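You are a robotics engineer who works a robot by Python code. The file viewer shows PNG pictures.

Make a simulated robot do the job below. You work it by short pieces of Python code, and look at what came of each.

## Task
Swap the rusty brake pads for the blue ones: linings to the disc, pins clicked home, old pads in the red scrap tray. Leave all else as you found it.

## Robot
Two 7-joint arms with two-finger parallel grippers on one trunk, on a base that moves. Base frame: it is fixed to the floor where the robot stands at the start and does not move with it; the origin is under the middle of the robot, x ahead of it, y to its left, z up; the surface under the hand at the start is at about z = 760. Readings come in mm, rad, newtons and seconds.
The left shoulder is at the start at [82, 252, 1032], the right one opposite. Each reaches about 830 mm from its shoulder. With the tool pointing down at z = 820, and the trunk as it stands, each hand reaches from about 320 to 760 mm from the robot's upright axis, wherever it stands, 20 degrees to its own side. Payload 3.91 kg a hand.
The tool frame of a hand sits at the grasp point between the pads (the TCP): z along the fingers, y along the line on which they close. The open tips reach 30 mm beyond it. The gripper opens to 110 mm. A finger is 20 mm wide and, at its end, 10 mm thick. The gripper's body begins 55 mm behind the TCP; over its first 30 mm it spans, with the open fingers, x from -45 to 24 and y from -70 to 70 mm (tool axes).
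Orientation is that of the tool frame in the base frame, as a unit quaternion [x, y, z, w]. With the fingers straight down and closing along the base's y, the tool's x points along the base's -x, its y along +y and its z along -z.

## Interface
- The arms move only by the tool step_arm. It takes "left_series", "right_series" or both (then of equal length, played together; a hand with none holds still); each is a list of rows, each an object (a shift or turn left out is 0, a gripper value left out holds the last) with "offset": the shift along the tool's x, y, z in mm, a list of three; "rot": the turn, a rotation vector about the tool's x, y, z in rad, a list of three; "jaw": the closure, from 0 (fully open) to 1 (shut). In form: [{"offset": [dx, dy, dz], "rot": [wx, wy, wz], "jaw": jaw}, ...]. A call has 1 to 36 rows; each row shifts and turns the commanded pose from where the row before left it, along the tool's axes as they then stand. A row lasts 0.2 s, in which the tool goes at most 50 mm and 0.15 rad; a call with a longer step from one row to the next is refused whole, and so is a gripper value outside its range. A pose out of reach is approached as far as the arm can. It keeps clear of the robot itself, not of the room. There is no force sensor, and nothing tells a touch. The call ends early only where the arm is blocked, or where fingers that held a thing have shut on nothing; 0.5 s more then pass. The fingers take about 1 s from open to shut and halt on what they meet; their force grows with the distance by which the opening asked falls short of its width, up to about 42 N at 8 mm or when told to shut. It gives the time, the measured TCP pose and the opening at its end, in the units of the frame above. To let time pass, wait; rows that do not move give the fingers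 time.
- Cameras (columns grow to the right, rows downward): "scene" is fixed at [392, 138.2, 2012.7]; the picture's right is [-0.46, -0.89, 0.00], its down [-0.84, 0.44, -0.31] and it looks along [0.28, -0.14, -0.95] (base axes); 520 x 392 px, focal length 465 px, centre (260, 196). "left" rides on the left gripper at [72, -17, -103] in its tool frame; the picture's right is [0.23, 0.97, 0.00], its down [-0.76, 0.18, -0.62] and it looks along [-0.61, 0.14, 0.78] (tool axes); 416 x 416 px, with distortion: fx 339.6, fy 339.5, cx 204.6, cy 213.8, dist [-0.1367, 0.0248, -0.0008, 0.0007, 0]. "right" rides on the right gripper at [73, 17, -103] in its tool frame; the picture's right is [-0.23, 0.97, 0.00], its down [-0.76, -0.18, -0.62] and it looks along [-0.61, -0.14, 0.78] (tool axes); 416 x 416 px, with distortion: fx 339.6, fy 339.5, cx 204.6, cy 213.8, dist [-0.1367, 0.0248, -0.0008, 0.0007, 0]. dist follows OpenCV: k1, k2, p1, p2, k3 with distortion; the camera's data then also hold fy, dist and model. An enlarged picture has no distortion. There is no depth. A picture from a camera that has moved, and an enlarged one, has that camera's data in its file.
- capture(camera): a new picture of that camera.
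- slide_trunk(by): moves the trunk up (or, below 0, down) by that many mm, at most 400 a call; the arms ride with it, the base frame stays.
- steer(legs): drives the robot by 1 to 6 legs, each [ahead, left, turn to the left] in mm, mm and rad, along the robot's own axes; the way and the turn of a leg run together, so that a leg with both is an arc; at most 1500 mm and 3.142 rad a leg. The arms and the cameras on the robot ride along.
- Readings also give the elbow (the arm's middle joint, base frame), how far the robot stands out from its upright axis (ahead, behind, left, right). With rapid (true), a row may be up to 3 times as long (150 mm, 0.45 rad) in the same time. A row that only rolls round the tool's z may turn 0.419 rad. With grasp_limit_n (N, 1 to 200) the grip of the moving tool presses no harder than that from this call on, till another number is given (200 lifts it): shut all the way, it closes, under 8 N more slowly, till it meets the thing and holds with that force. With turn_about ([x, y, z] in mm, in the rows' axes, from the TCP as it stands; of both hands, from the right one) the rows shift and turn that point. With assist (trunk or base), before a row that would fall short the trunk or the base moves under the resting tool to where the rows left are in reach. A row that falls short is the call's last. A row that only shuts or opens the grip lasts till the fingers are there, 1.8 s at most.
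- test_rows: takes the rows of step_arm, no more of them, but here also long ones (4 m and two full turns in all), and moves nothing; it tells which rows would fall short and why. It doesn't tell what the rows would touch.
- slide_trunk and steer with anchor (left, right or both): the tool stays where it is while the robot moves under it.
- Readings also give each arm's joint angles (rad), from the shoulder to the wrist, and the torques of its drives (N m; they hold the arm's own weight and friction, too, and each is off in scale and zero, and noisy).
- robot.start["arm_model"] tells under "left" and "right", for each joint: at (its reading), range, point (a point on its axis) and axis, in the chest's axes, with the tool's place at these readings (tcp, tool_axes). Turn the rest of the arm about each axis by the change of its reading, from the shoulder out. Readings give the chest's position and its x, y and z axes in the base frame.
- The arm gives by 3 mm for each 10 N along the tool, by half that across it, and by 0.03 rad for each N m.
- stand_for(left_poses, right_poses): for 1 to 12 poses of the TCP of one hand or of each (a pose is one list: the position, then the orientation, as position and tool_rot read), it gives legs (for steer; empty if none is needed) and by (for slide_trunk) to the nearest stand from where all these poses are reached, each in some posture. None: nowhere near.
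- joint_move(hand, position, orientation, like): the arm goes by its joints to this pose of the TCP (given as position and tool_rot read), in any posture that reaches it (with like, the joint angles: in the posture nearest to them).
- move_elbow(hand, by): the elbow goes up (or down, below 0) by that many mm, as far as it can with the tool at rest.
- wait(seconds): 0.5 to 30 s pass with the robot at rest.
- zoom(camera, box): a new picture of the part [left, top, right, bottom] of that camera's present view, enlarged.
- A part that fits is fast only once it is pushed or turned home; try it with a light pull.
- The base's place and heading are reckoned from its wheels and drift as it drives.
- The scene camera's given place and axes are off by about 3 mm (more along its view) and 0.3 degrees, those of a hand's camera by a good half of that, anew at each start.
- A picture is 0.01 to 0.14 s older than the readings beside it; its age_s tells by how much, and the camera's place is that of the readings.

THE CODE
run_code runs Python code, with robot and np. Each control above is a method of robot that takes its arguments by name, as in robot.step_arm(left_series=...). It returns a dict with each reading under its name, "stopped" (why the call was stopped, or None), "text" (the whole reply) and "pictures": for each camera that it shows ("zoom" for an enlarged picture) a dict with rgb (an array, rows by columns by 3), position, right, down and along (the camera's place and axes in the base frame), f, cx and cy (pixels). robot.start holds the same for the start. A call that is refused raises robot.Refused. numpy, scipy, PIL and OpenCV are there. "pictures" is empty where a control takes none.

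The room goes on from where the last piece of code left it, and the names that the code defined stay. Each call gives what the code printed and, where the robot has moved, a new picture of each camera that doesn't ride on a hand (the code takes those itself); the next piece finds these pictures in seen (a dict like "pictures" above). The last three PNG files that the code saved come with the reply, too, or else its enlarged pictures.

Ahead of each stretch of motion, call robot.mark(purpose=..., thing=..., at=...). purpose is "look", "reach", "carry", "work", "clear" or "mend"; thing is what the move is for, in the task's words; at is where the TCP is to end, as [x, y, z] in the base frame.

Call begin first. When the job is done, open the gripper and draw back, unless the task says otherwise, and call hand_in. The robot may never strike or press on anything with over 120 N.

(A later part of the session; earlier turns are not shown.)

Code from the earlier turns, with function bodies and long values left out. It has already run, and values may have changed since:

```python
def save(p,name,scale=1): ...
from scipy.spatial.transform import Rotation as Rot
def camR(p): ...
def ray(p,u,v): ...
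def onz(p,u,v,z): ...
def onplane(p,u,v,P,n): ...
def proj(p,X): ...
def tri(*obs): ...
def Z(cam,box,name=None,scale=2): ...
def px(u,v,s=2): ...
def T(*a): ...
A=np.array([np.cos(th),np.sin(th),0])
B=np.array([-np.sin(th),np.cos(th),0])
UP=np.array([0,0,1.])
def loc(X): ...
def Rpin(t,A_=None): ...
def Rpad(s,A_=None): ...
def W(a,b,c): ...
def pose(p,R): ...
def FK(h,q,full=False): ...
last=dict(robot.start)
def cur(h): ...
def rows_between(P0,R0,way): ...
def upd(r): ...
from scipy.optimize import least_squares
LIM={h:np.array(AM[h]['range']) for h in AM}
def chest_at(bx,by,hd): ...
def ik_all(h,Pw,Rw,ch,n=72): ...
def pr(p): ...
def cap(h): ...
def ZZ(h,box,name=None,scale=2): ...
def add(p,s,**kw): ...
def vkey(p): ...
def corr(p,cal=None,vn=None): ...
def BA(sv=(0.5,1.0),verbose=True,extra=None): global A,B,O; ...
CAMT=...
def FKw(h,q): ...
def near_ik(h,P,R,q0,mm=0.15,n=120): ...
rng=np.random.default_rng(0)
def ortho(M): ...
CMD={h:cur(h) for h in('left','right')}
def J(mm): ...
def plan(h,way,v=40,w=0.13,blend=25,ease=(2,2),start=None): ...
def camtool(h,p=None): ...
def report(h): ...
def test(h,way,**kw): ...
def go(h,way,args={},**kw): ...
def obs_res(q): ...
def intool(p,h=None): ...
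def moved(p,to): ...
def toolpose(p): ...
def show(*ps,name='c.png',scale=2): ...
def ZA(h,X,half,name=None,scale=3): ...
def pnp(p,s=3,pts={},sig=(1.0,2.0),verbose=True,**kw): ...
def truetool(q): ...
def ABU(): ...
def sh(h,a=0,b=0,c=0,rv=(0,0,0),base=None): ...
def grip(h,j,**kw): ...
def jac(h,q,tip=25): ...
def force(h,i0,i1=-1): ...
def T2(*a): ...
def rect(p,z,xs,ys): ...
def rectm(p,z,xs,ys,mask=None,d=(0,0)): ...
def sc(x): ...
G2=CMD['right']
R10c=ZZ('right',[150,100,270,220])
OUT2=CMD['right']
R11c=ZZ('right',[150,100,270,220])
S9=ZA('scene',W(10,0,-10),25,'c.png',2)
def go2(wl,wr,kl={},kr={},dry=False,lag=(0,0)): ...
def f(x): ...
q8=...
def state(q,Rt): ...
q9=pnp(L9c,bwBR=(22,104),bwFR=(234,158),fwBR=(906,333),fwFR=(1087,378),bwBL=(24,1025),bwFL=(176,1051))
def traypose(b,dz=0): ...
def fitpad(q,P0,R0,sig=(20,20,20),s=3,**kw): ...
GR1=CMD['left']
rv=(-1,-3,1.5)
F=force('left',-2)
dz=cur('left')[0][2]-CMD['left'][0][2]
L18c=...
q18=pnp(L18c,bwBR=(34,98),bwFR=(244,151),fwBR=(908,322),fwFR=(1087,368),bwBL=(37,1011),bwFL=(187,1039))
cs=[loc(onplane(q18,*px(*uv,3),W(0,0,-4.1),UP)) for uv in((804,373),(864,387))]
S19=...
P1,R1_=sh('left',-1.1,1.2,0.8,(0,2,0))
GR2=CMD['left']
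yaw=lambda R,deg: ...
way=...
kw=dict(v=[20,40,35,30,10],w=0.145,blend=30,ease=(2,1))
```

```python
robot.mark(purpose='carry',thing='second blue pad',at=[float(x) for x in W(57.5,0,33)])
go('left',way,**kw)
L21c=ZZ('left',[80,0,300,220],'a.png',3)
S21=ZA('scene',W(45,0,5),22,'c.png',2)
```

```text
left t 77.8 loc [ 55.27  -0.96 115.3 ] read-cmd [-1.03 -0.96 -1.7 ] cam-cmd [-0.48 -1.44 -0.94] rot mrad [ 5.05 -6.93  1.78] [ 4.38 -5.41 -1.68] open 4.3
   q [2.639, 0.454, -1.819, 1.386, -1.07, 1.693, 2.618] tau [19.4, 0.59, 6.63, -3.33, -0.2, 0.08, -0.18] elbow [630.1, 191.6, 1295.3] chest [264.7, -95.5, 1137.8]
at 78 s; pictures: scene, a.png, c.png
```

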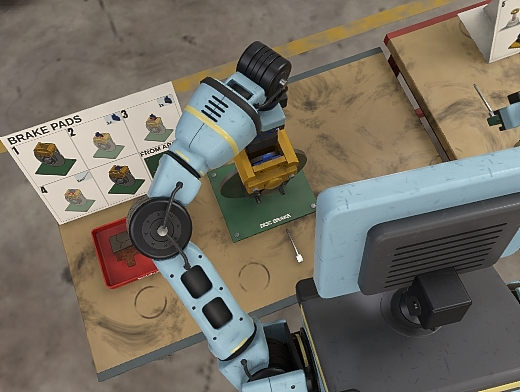

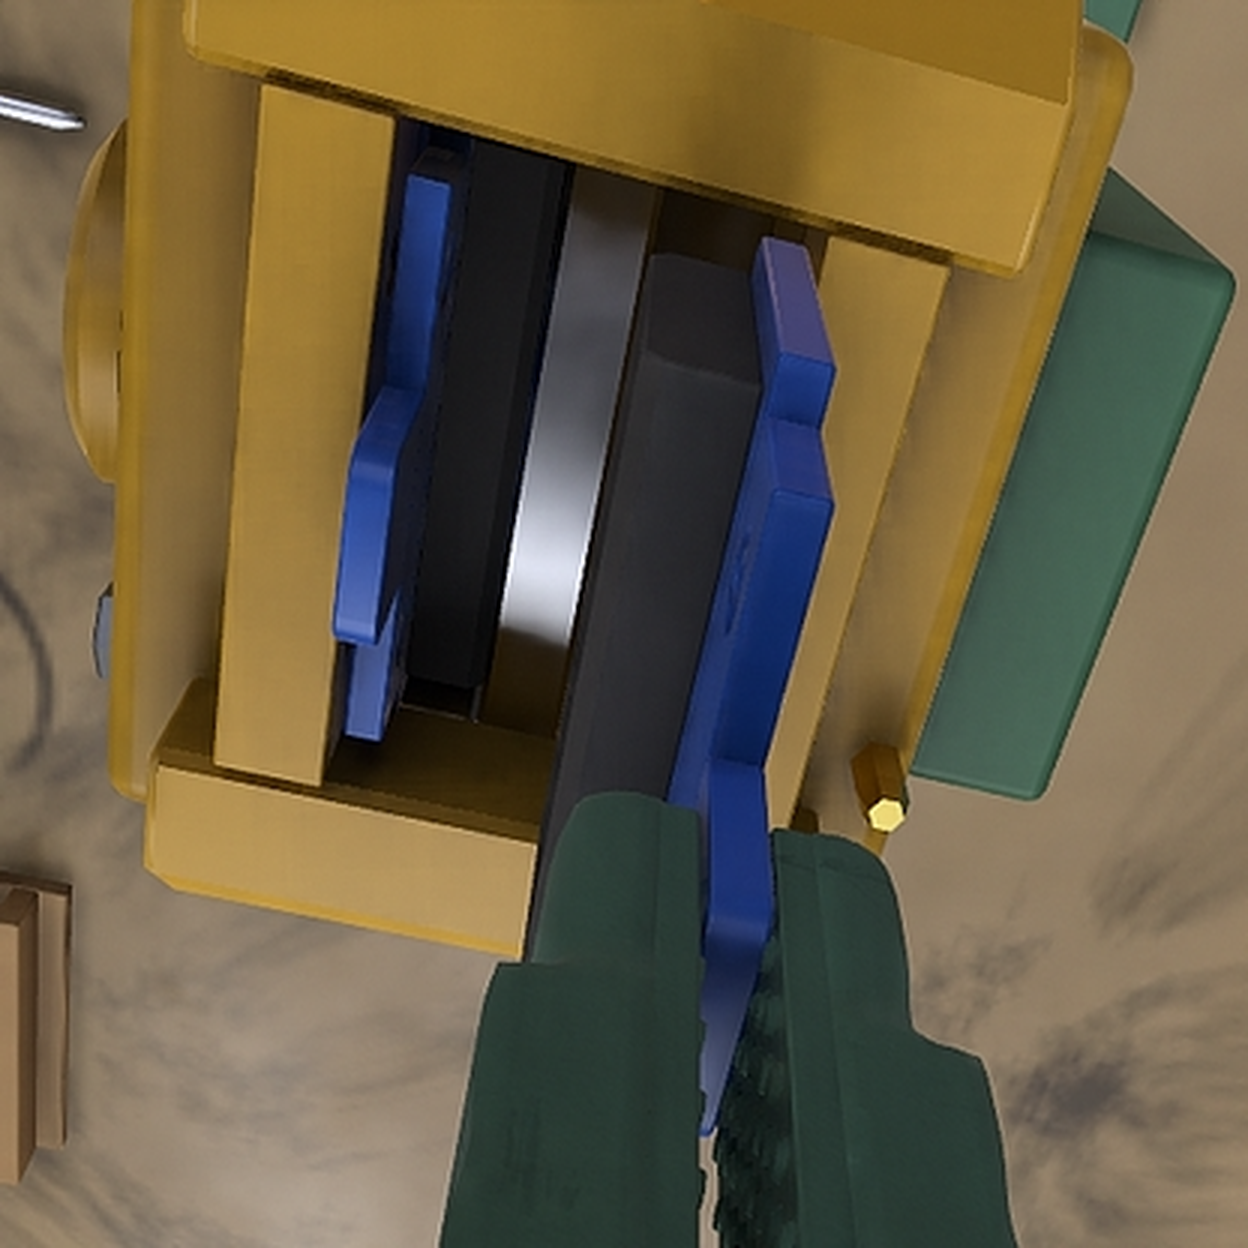

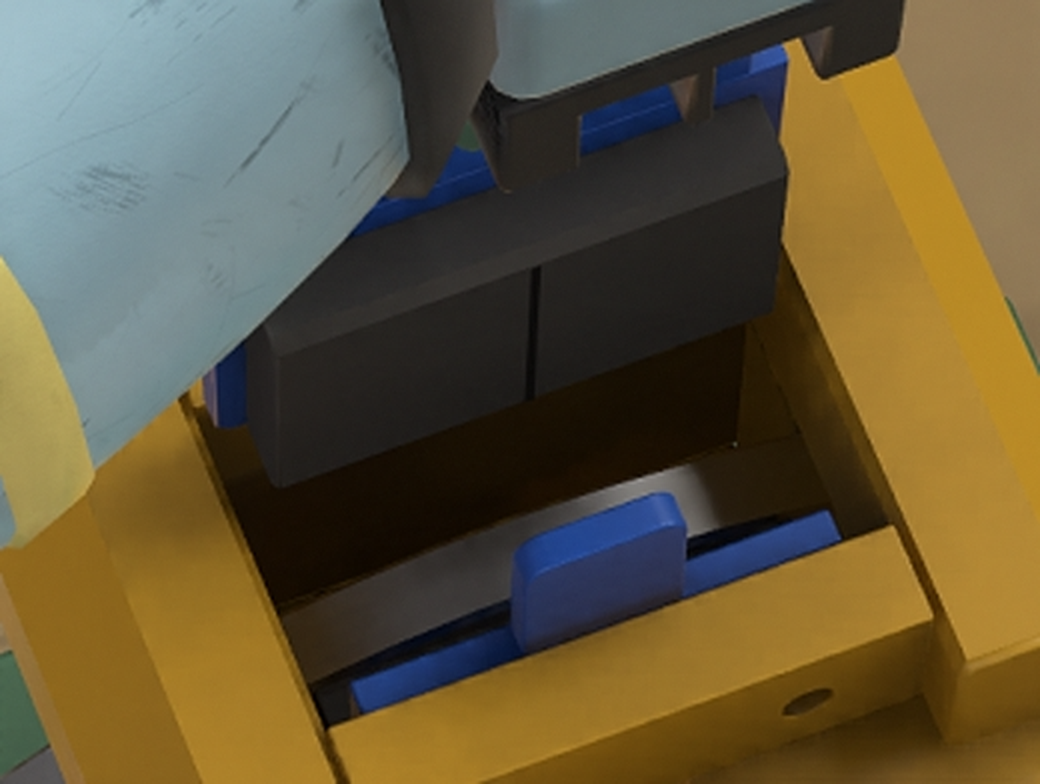

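```python
q21=pnp(L21c,fwFL=(261,83),fwBL=(394,119),bwFL=(829,235),bwBL=(950,269),fwFR=(215,766),fwBR=(321,787))
P,R=state(q21,Rpad(1));qs=corr(S21)
c,r=T2((q21,763,237,3),(qs,217,430,2));print('bottom L lining-side corner',c,r,'in tool',R.T@(W(*c)-P))
print('lining bottom',[loc(onplane(qs,*px(*uv),W(c[0]-11.3,0,0),A)) for uv in((283,487),(530,402),(773,309),(536,268))])
print('near pad',T2((q21,451,182,3),(corr(S19),332,540,2)),T2((q21,381,741,3),(corr(S19),811,366,2)),T2((q21,381,741,3),(q18,804,373,3)))
print('old near pad',T2((q8,882,355,3),(q9,805,377,3),(corr(S9),709,249,2)), [loc(onplane(corr(S9),*px(*uv),W(0,0,-4),UP)) for uv in((709,249),(289,399))],[loc(onplane(corr(S19),*px(*uv),W(0,0,-4),UP)) for uv in((811,366),(332,540))])
```

```text
pnp [ 0.05  0.02 -0.69  0.59  0.82 -0.44] rms 0.35
tcp [ 55.5   -0.13 116.67] tips [55.73 -0.   86.67] rot [ 4.36 -7.79 -0.65] read rot [ 4.76 -9.66  1.76] cmd [ 56.3   0.  117. ] [-1.  -3.3 -0. ]
bottom L lining-side corner [53.43 38.11  9.15] [0.1, 0.1] in tool [ 37.77  -2.93 107.67]
lining bottom [array([42.13, 33.55, 11.44]), array([42.13,  0.02, 10.39]), array([ 42.13, -33.16,  12.3 ]), array([42.13, -0.15, 50.35])]
near pad (array([20.09, 33.28, -3.79]), [0.14, 0.14]) (array([ 20.25, -32.62,  -4.14]), [0.21, 0.21]) (array([ 19.95, -32.38,  -4.01]), [0.23, 0.23])
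old near pad (array([ 19.65, -33.04,  -3.83]), [0.35, 0.13, 0.32]) [array([ 19.48, -33.29,  -4.  ]), array([19.73, 32.87, -4.  ])] [array([ 20.32, -32.78,  -4.  ]), array([20.19, 33.11, -4.  ])]
at 78 s; pictures: none, as the robot has not moved
```

```python
rv=(-3,5,0)
go('left',[sh('left',2.0,0,-7,rv),sh('left',2.15,0,-46,rv)],v=[7,10],ease=(1,1),blend=3)
F=force('left',-2);print(F)
L22c=ZZ('left',[80,0,300,220],'b.png',2)
dz=cur('left')[0][2]-CMD['left'][0][2]
if dz<2.5 and abs(F[2])<10:
    go('left',[sh('left',0,0,-37.5)],v=10,ease=(1,2));print(force('left',-2))
    L23c=ZZ('left',[75,20,295,240],'a.png',3)
```

```text
left t 79.4 loc [59.55 -0.5  70.6 ] read-cmd [ 1.1 -0.5 -0.4] cam-cmd [ 1.58 -0.85 -0.86] rot mrad [ 3.95  0.71 -1.07] [1.22 2.8  0.11] open 4.3
   q [2.574, 0.48, -1.841, 1.452, -1.11, 1.614, 2.641] tau [20.2, -0.08, 7.23, -2.69, -0.16, 0.13, -0.1] elbow [639.6, 195.5, 1275.8] chest [264.8, -95.5, 1137.8]
[-0.95 -0.32  0.76]
left t 80.8 loc [58.15 -0.65 32.8 ] read-cmd [-0.3  -0.65 -0.7 ] cam-cmd [ 0.58 -0.38  1.34] rot mrad [ 2.46 -0.63 -1.07] [ 0.21  0.84 -3.2 ] open 4.3
   q [2.524, 0.501, -1.862, 1.511, -1.154, 1.548, 2.667] tau [18.7, 0.84, 6.88, -2.39, -0.3, -0.09, -0.14] elbow [646.3, 203.2, 1259.7] chest [264.4, -95.4, 1137.8]
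[ 0.87 -0.5  -2.59]
at 81 s; pictures: scene, b.png, a.png
```

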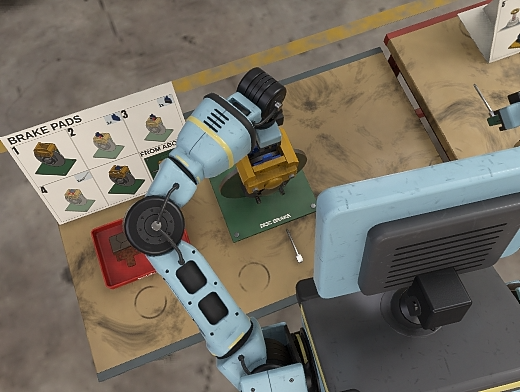

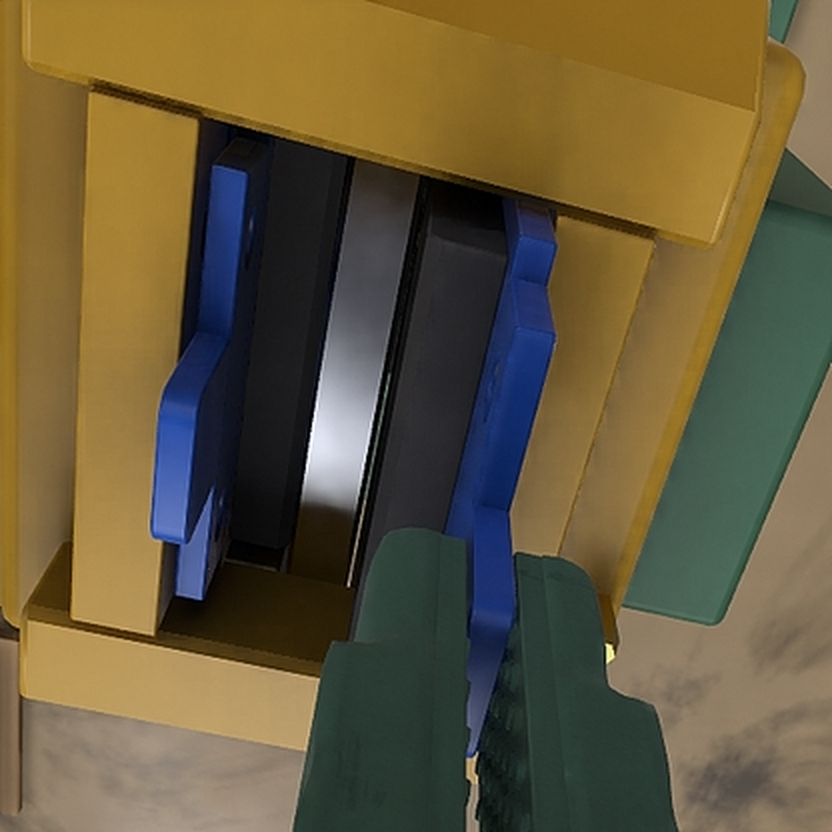

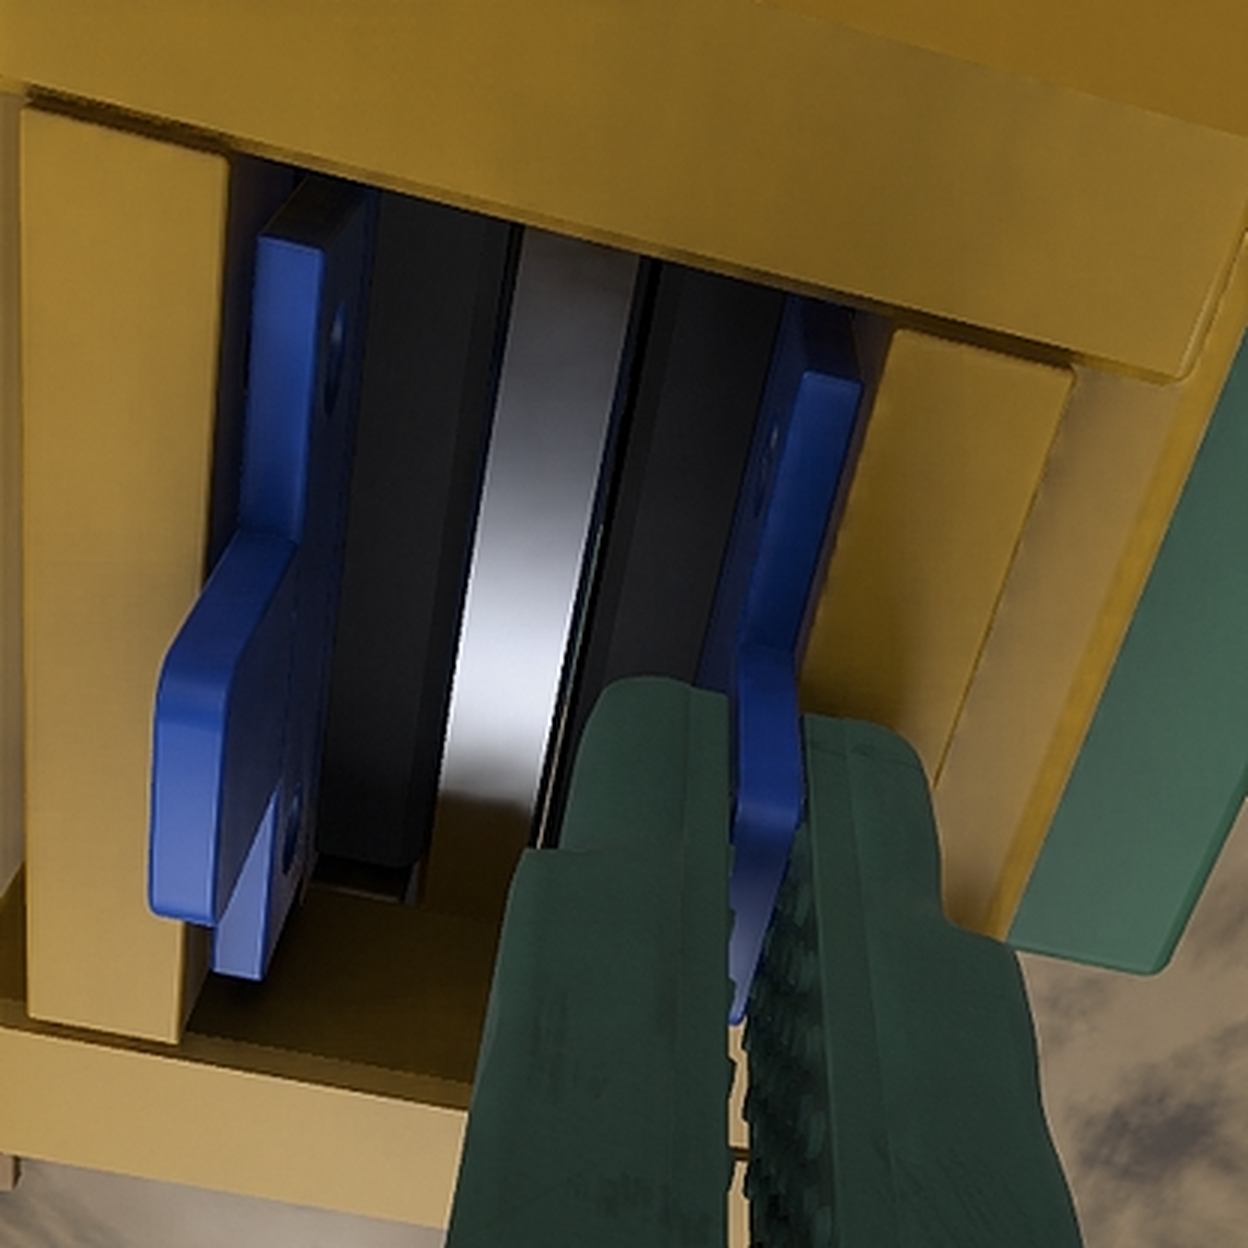

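```python
q23=pnp(L23c,fwFL=(21,106),fwBL=(230,157),bwFL=(895,328),bwBL=(1076,372),fwFR=(27,1017),fwBR=(179,1045))
P,R=state(q23,Rpad(1))
print([loc(onplane(q23,*px(*uv,3),W(0,0,-4.0),UP)) for uv in((804,370),(865,382),(323,251),(262,981))])
qL=np.array(last['left_joint angles']);Tg=W(-10,0,-14)
def obs_res(q):
    P,R,pts=FKw('left',q);c=P+R@CAMT['left'][0];Rc=R@CAMT['left'][1]
    def uv(X):
        v=Rc.T@(X-c);return 204.6+339*v[0]/v[2],213.8+339*v[1]/v[2]
    u,vv=uv(Tg);u2,v2=uv(W(-90,0,-14))
    d=c-Tg;D=np.linalg.norm(d);az=np.degrees(np.arctan2(d@B,-d@A));el=np.degrees(np.arcsin(d[2]/D))
    hb=lambda x,a,b:max(a-x,0)+max(x-b,0)
    tips=[loc(P+R@[0,y,30]) for y in(65,-65)]
    r=[hb(u,115,280)/5,hb(vv,40,205)/5,hb(u2,100,300)/5,hb(v2,20,220)/5,hb(D,220,350)/5,hb(az,42,60),hb(el,5,32),hb(min(tips[0][1],tips[1][1]),135,999)/3,hb(loc(pts[5])[1],190,999)/5,hb(q[5],.3,2)*30,hb(P[2],950,2000)/5]
    r+=[hb(q[i],LIM['left'][i,0]+.2,LIM['left'][i,1]-.2)*30 for i in range(7)]
    return np.r_[r,(q-qL)*.7,Rot.from_matrix(R@CMD['left'][1].T).magnitude()],(P,R,pts,u,vv,u2,v2,D,az,el)
sol=[]
for k in range(14):
    s=least_squares(lambda q:obs_res(q)[0],np.array([2.3,1.4,-1.7,2.0,-1.2,1.2,2.0])+rng.normal(0,.7,7),max_nfev=100);sol.append((s.cost,s.x))
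sol.sort(key=lambda x:x[0])
for c,q in sol[:10:2]:
    i=obs_res(q)[1];print(round(c,2),q,'tcp',loc(i[0]),'z',ABU()@i[1][:,2],'x',ABU()@i[1][:,0],'elbow',i[2][3],'wrist',i[2][5],np.array(i[3:]))
    test('left',[sh('left',c=45),(i[0],ortho(i[1]))])
```

```text
pnp [-0.6  -1.11 -0.79  5.02  3.94 -0.47] rms 0.69
tcp [58.48  0.27 35.02] tips [58.43  0.31  5.02] rot [ 1.42  1.65 -0.18] read rot [-1.49  1.34 -1.06] cmd [58.45 -0.   33.5 ] [-4.   1.7  0. ]
[array([55.83, 32.83, -4.  ]), array([60.53, 33.03, -4.  ]), array([19.93, 32.91, -4.  ]), array([ 20.06, -32.63,  -4.  ])]
0.41 [ 2.77  1.31 -1.64  2.31 -1.01  1.55  2.8 ] tcp [-124.04  145.05   91.59] z [ 0.12 -0.31 -0.94] x [ 0.03  0.95 -0.31] elbow [ 511.39  424.56 1202.15] wrist [ 599.22  150.3  1313.29] [280.04 205.03 199.04 197.52 334.89  60.03  32.02]
9 rows: every row is in reach
0.64 [ 2.34  1.4  -1.13  2.32 -0.98  1.55  2.8 ] tcp [-130.34  151.25  108.31] z [ 0.15 -0.45 -0.88] x [ 0.03  0.89 -0.45] elbow [ 502.74  436.61 1164.26] wrist [ 591.63  184.23 1318.16] [280.08 163.08 202.25 154.61 350.15  60.07  30.39]
10 rows: every row is in reach
0.99 [ 2.77  1.71 -1.91  2.32 -0.79  1.29  2.73] tcp [-138.41  171.03   48.35] z [-0.02 -0.75 -0.66] x [-0.34  0.63 -0.7 ] elbow [ 424.77  467.71 1109.38] wrist [ 623.86  257.68 1216.75] [279.98 204.97 213.09 165.92 345.16  60.04  14.07]
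11 rows: every row is in reach
6.53 [ 1.24 -0.2   0.68  2.22  0.2   0.65  2.13] tcp [-156.53  368.42  232.86] z [-0.43  0.52  0.73] x [-0.45 -0.83  0.33] elbow [569.69  33.98 905.18] wrist [ 678.9   206.82 1136.4 ] [126.53  45.16 184.96 112.63 350.06  60.04  32.02]
24 rows: left hand would fall short: row 10, 11, 12, 13, 14, 15, 16, 17, 18, 19, 20, 21, 22, 23, 24 (row 10: joint 1, 6 at its end (1 is at the shoulder); short by 17.0 mm and 0.105 rad; another posture of the arm reaches the last pose; with assist the robot looks for a place from which the rows are in reach)
8.58 [ 2.12 -0.24  2.38  2.33 -1.    1.33  2.83] tcp [-251.19  410.85   29.3 ] z [-0.38  0.64  0.67] x [ 0.58 -0.4   0.71] elbow [ 650.24    4.11 1130.64] wrist [576.24 238.88 944.39] [224.84 205.17 301.44 197.06 351.5   60.44   4.91]
21 rows: left hand would fall short: row 11, 12, 13, 14, 15, 16, 17, 18, 19, 20, 21 (row 11: joint 1, 3, 6 at its end (1 is at the shoulder); short by 10.0 mm and 0.052 rad; another posture of the arm reaches the last pose; with assist the robot looks for a place from which the rows are in reach)
at 81 s; pictures: scene
```

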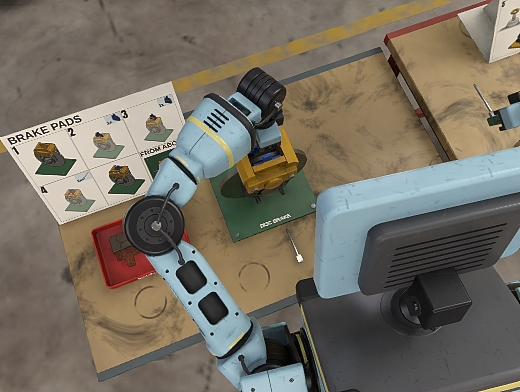

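```python
i=obs_res(sol[2][1])[1];POB2,ROB2=i[0]+6*B,ortho(i[1])
robot.mark(purpose='clear',thing='second blue pad',at=[float(x) for x in POB2])
upd(robot.step_arm(left_series=[{'jaw':J(20)}]))
robot.mark(purpose='carry',thing='left pin',at=[float(x) for x in G2[0]])
L24=go2([(*sh('left',c=45),J(20)),(POB2,ROB2,0.0)],[(W(-150,-120,12),OUT2[1]),(W(-148,15,7),OUT2[1]),sh('right',-1,base=OUT2)],kl=dict(v=[20,40],ease=(1,2)),kr=dict(v=[42,35,14]))
if L24:
    L24c=ZA('left',W(-45,10,-14),75,'a.png',3)
    S24=ZA('scene',W(5,0,-10),27,'c.png',2)
    R24c=ZZ('right',[150,100,270,220]);show(R11c,R24c,L24,name='b.png',scale=1.3)
```

```text
10 18
every row is in reach
right t 85.6 loc [-120.26   21.92    6.8 ] read-cmd [1.24 0.22 1.1 ] cam-cmd [-1.25 -0.97  1.58] rot mrad [ 1.77  2.43 -1.98] [ 4.42  3.66 -1.04] open 13.3
   q [2.297, -0.185, -1.454, 1.702, 1.504, -1.66, 1.738] tau [9.23, 1.66, 6.78, -1.5, -0.34, 0.05, -0.08] elbow [538.7, -336.4, 1210.3] chest [264.0, -96.2, 1137.6]
left t 85.6 loc [-130.05  156.84  104.3 ] read-cmd [ 0.29 -0.41 -4.02] cam-cmd [ 0.47 -0.92 -2.74] rot mrad [ 2.71  0.26 -1.35] [ 1.78 -0.47 -1.4 ] open 109.8
   q [2.627, 1.433, -1.457, 2.314, -0.969, 1.508, 2.749] tau [6.69, -4.46, 4.64, -2.83, -0.11, -0.36, -0.11] elbow [487.1, 438.9, 1172.7] chest [264.0, -96.2, 1137.6]
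at 86 s; pictures: scene, a.png, c.png, b.png
```

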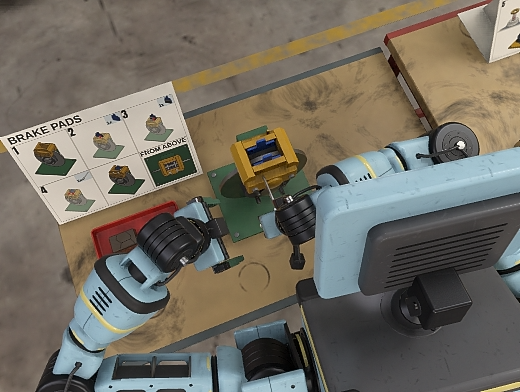

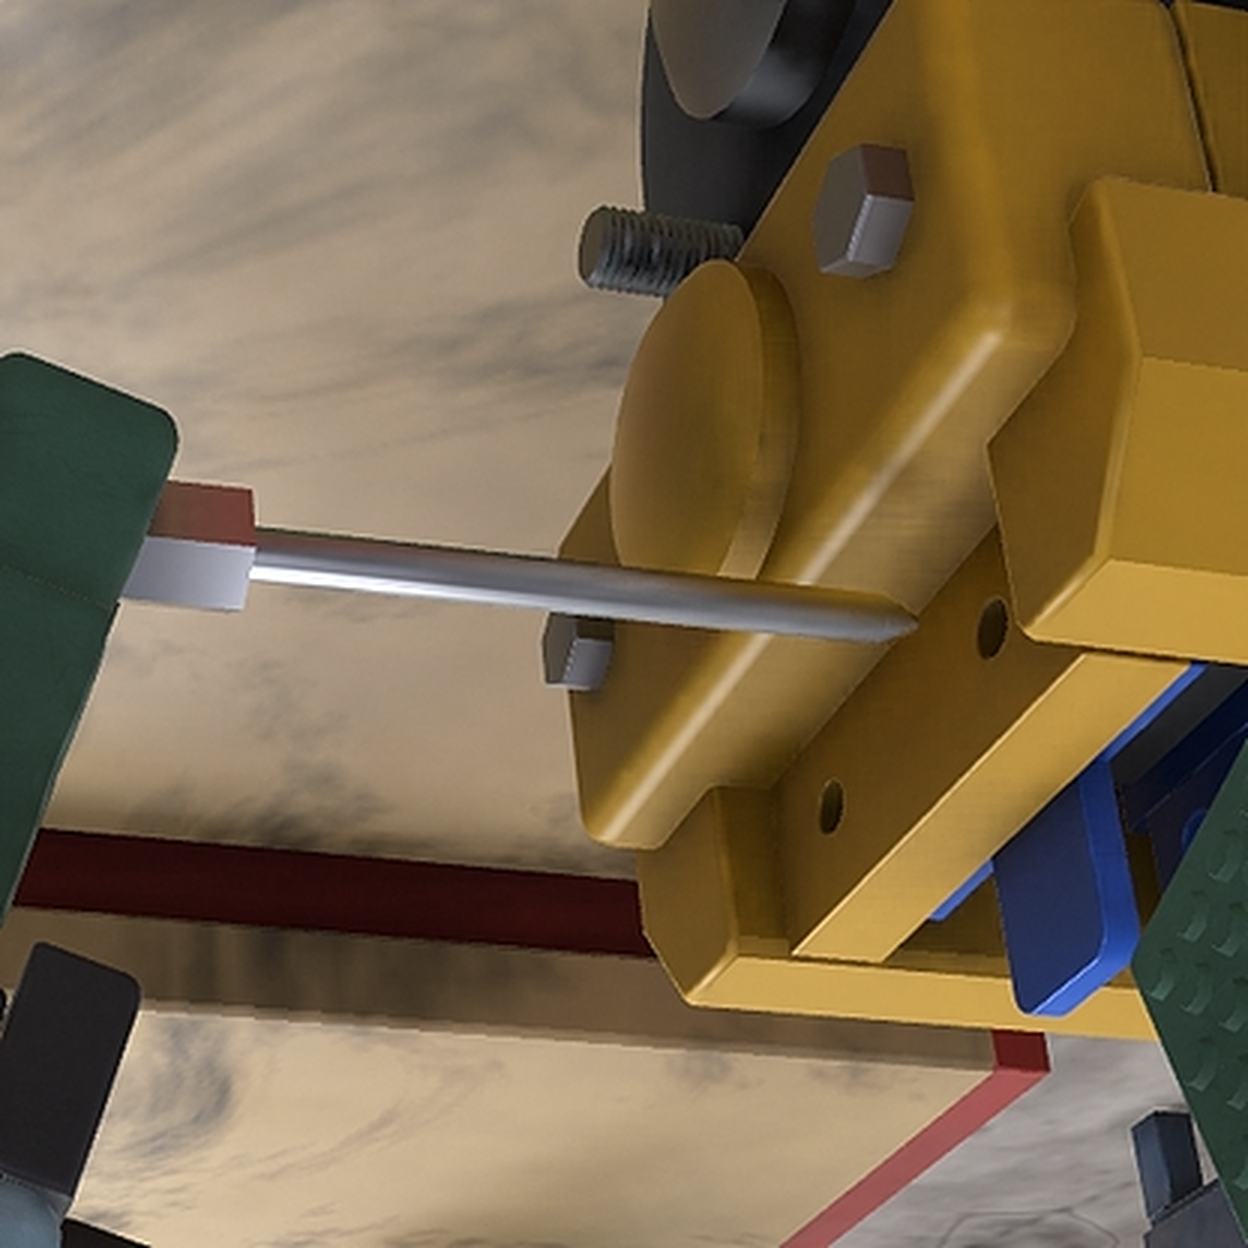

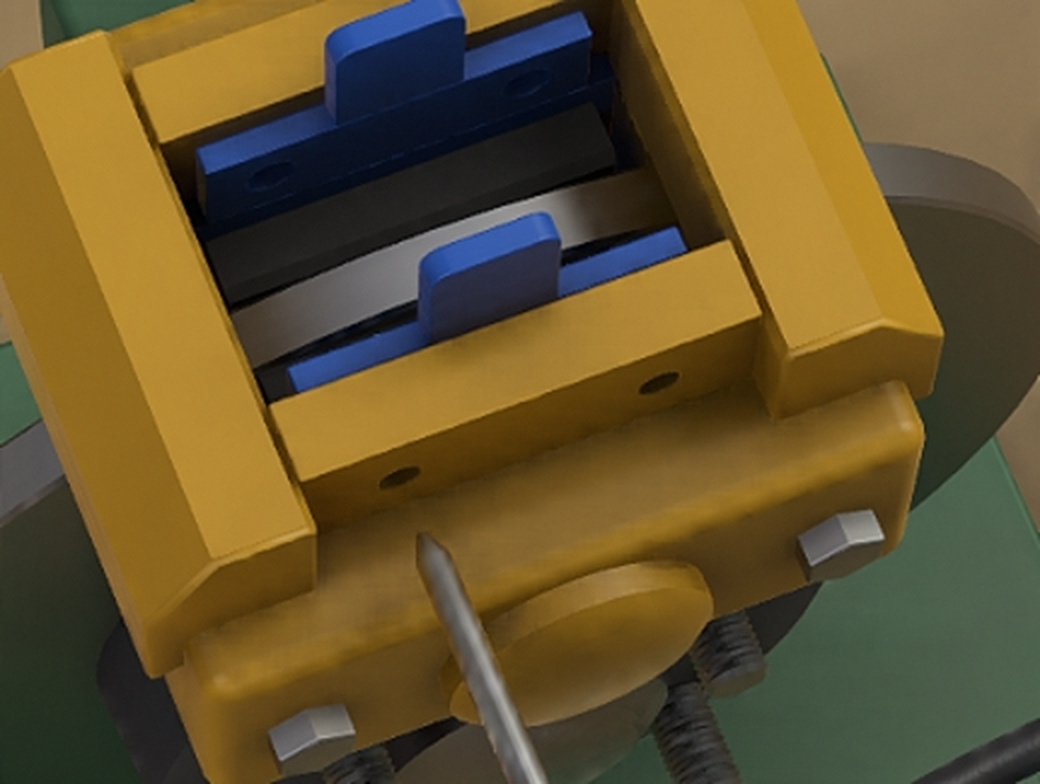

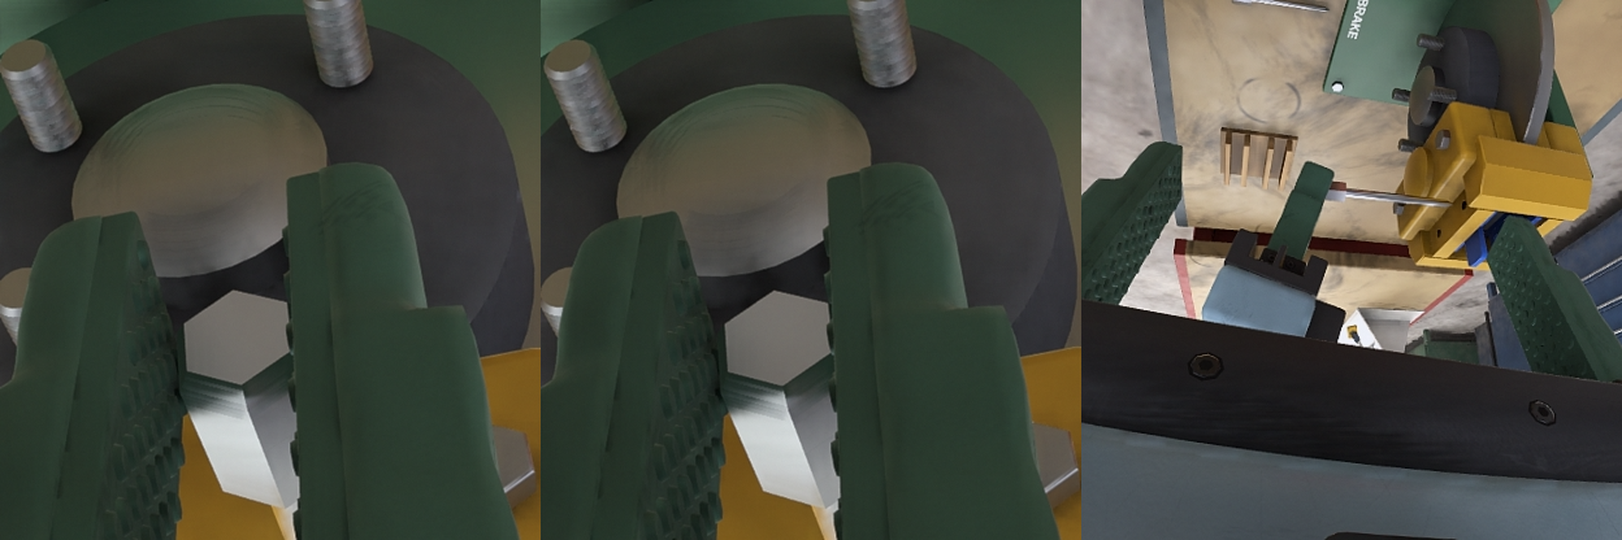

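```python
q24=pnp(L24c,oL=(992,628),oR=(831,806),fwFR=(793,955),fwBR=(884,962),cbL=(841,212));qs=corr(S24)
print('tip',T2((q24,916,624,3),(qs,422,535,2)),'hole',T2((q24,992,628,3),(qs,399,476,2)))
print('ridge back',loc(onplane(q24,*px(243,611,3),W(0,22,0),B)))
print('far pad',T2((q23,804,370,3),(qs,206,172,2)),[loc(onplane(qs,*px(*uv),W(0,0,-4),UP)) for uv in((206,172),(593,34))],[loc(onplane(corr(S9),*px(*uv),W(0,0,-4),UP)) for uv in((205,190),(615,42))])
```

```text
pnp [0.38 0.96 0.26 0.12 0.88 0.8 ] rms 0.21
tip (array([-10.24,  22.33, -13.19]), [0.02, 0.02]) hole (array([  0.39,  21.83, -14.2 ]), [0.21, 0.21])
ridge back [-92.44  22.    -5.14]
far pad (array([55.78, 32.93, -3.97]), [0.1, 0.1]) [array([55.75, 33.02, -4.  ]), array([ 55.74, -32.78,  -4.  ])] [array([55.14, 32.43, -4.  ]), array([ 55.4 , -32.88,  -4.  ])]
at 86 s; pictures: none, as the robot has not moved
```

```python
robot.mark(purpose='work',thing='left pin',at=[float(x) for x in G2[0]])
B0=sh('right',0,-0.4,-1.15)
go('right',[sh('right',7,base=B0),sh('right',38,base=B0)],v=[6,8],ease=(1,0),blend=2)
F=force('right',-2);print(F)
lag=(CMD['right'][0]-cur('right')[0])@A
if lag<2.5 and abs(F[0])<8:
    go('right',[sh('right',76,base=B0)],v=8,ease=(0,1))
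    F=force('right',-3);print(F)
L25c=ZA('left',W(-15,10,-14),45,'a.png',2)
S25=ZA('scene',W(30,0,-10),22,'c.png',2)
```

```text
right t 87.2 loc [-82.46  21.13   4.7 ] read-cmd [ 1.04 -0.17  0.15] cam-cmd [0.34 0.04 1.4 ] rot mrad [1.34 0.47 0.01] [4.17 1.02 0.17] open 13.3
   q [2.278, -0.18, -1.47, 1.588, 1.475, -1.641, 1.618] tau [10.07, 1.3, 6.48, -0.64, -0.32, -0.07, 0.02] elbow [542.9, -337.9, 1204.7] chest [264.0, -96.2, 1137.6]
[-1.11 -0.56  0.51]
right t 88.8 loc [-48.54  22.75   6.7 ] read-cmd [-3.04  1.45  2.15] cam-cmd [-6.28  1.13  0.76] rot mrad [ 1.56 10.35  1.9 ] [2.4  7.99 1.96] open 13.3
   q [2.271, -0.194, -1.489, 1.461, 1.473, -1.609, 1.503] tau [11.01, 4.24, 5.73, -2.9, -1.77, 0.36, -0.01] elbow [541.3, -335.9, 1203.7] chest [262.2, -95.2, 1140.0]
[ 6.74  0.73 -0.15]
at 89 s; pictures: scene, a.png, c.png
```

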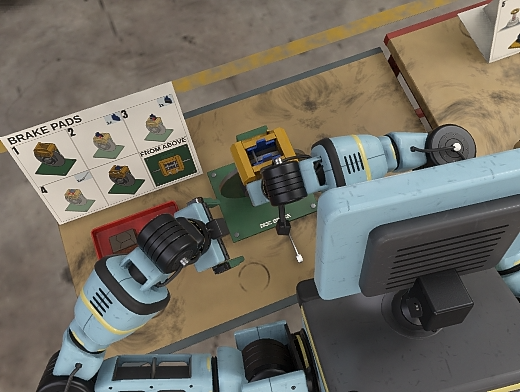

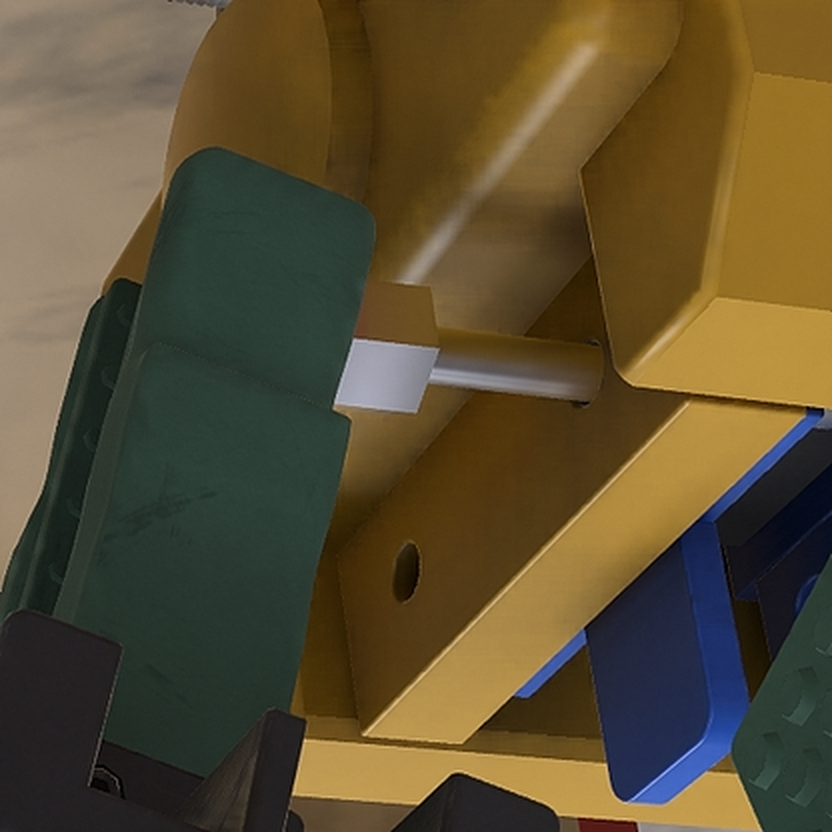

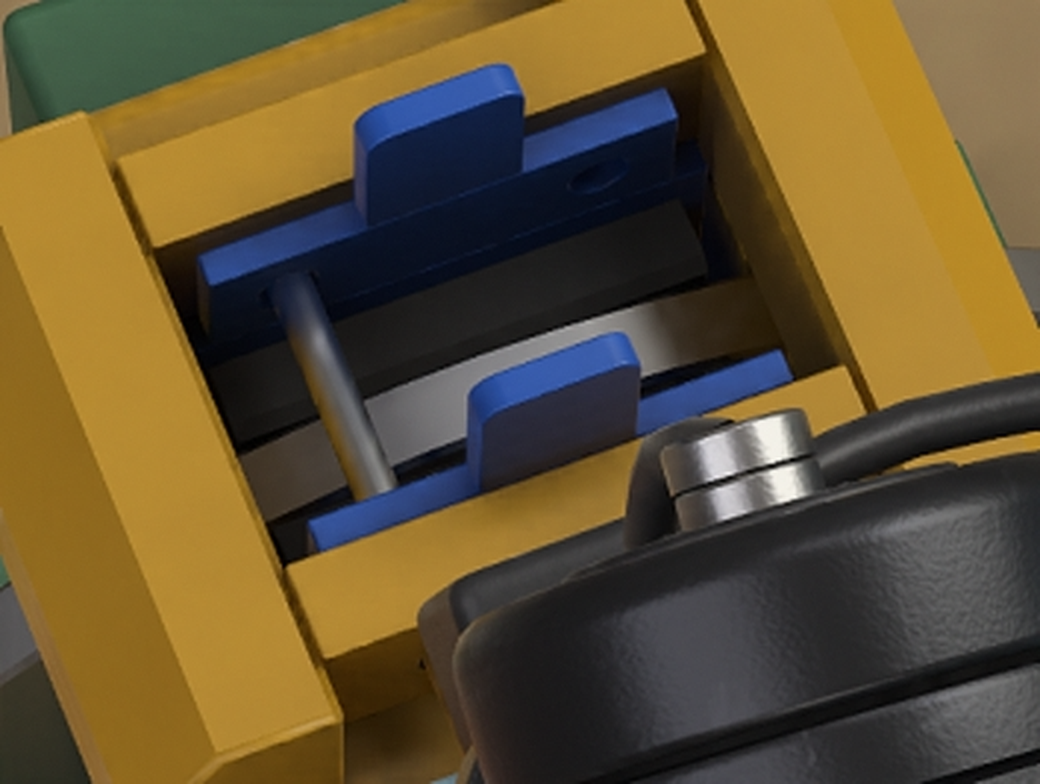

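```python
def same(p,q):
    r=dict(q);r.update({k:p[k] for k in('f','cx','cy','rgb')});r.pop('fy',None);return r
print(loc(onplane(same(L25c,q24),*px(417,414,2),W(0,22,0),B)))
go('right',[sh('right',99,base=B0)],v=5,ease=(0,1))
print(force('right',-4))
L26c=ZA('left',W(-8,15,-14),30,'a.png',2)
S26=ZA('scene',W(50,0,-10),22,'c.png',2)
R26c=ZZ('right',[150,100,270,220]);show(R10c,R26c,name='b.png')
```

```text
[-19.66  22.    -7.01]
right t 90.2 loc [-29.32  21.68   5.8 ] read-cmd [-6.82  0.38  1.25] cam-cmd [-7.34  1.22  2.88] rot mrad [ 1.9  16.58  1.96] [ 1.38 15.25  1.36] open 13.3
   q [2.262, -0.209, -1.492, 1.368, 1.466, -1.602, 1.428] tau [11.62, 4.64, 5.91, -4.2, -2.4, 1.05, -0.2] elbow [541.0, -328.6, 1202.5] chest [261.7, -95.3, 1138.6]
[10.81  2.85  0.1 ]
at 90 s; pictures: scene, a.png, c.png, b.png
```

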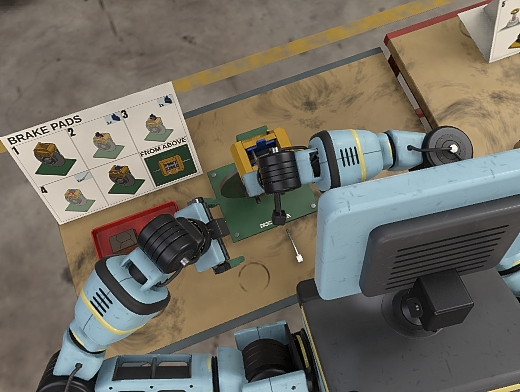

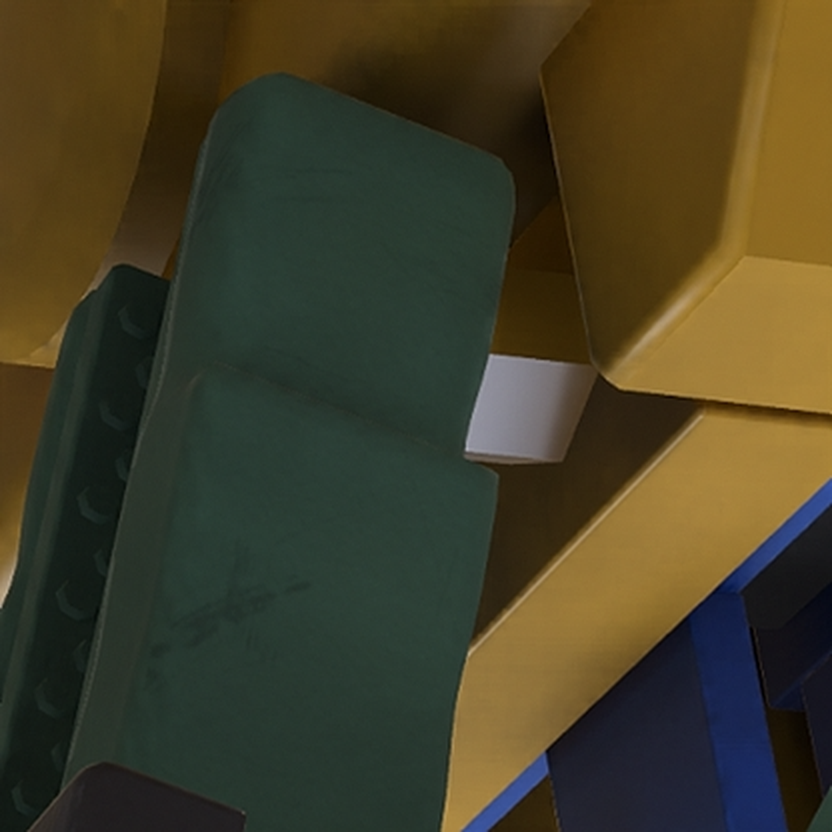

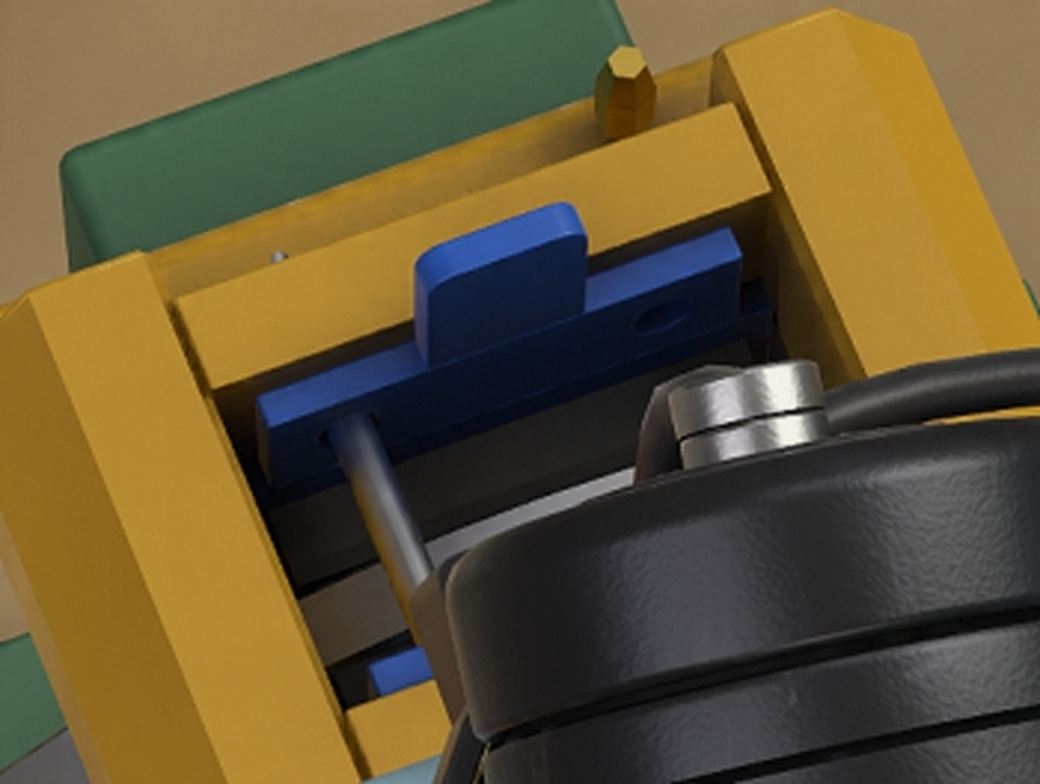

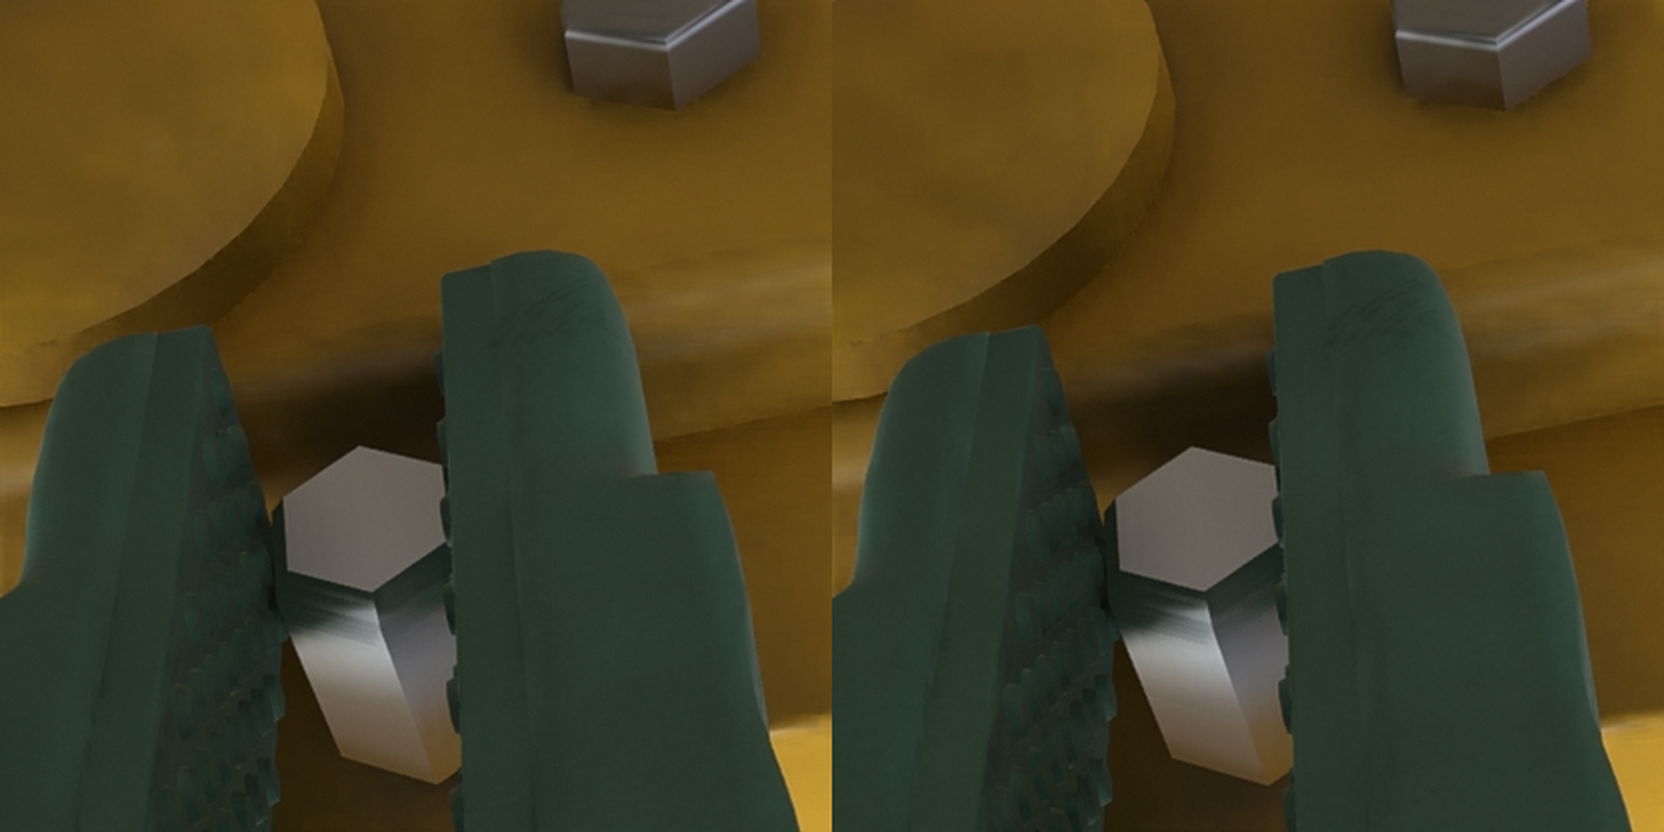

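```python
print(loc(onplane(same(L26c,q24),*px(562,463,2),W(0,22,0),B)))
go('right',[sh('right',103.5,base=B0)],v=5,ease=(0,0));print(force('right',-5))
La=ZA('left',W(-8,15,-14),30)
go('right',[sh('right',88.8,base=B0)],v=6,ease=(0,1));print(force('right',-6))
Lb=ZA('left',W(-8,15,-14),30);show(La,Lb,name='a.png')
S27=ZA('scene',W(50,0,-10),22,'c.png',2)
```

```text
[ 1.75 22.   -7.19]
right t 90.6 loc [-29.02  21.71   5.9 ] read-cmd [-11.02   0.41   1.35] cam-cmd [-11.44   0.76   1.68] rot mrad [-2.13 26.99  5.3 ] [-0.25 23.94  5.63] open 13.3
   q [2.258, -0.215, -1.491, 1.351, 1.473, -1.606, 1.412] tau [12.83, 6.2, 6.08, -5.65, -3.86, 2.21, -0.12] elbow [542.2, -328.4, 1201.7] chest [260.3, -96.9, 1139.1]
[18.33  6.85  0.59]
right t 91.5 loc [-29.52  21.76   5.3 ] read-cmd [3.18 0.46 0.75] cam-cmd [2.79 0.8  1.47] rot mrad [2.99 0.38 2.3 ] [ 5.86  1.82 -0.16] open 13.3
   q [2.262, -0.202, -1.489, 1.396, 1.45, -1.602, 1.45] tau [10.27, 0.97, 6.71, 0.27, 0.23, -0.22, 0.03] elbow [543.3, -331.4, 1200.7] chest [264.7, -96.6, 1140.4]
[-4.24 -0.95  1.36]
at 91 s; pictures: scene, a.png, c.png
```

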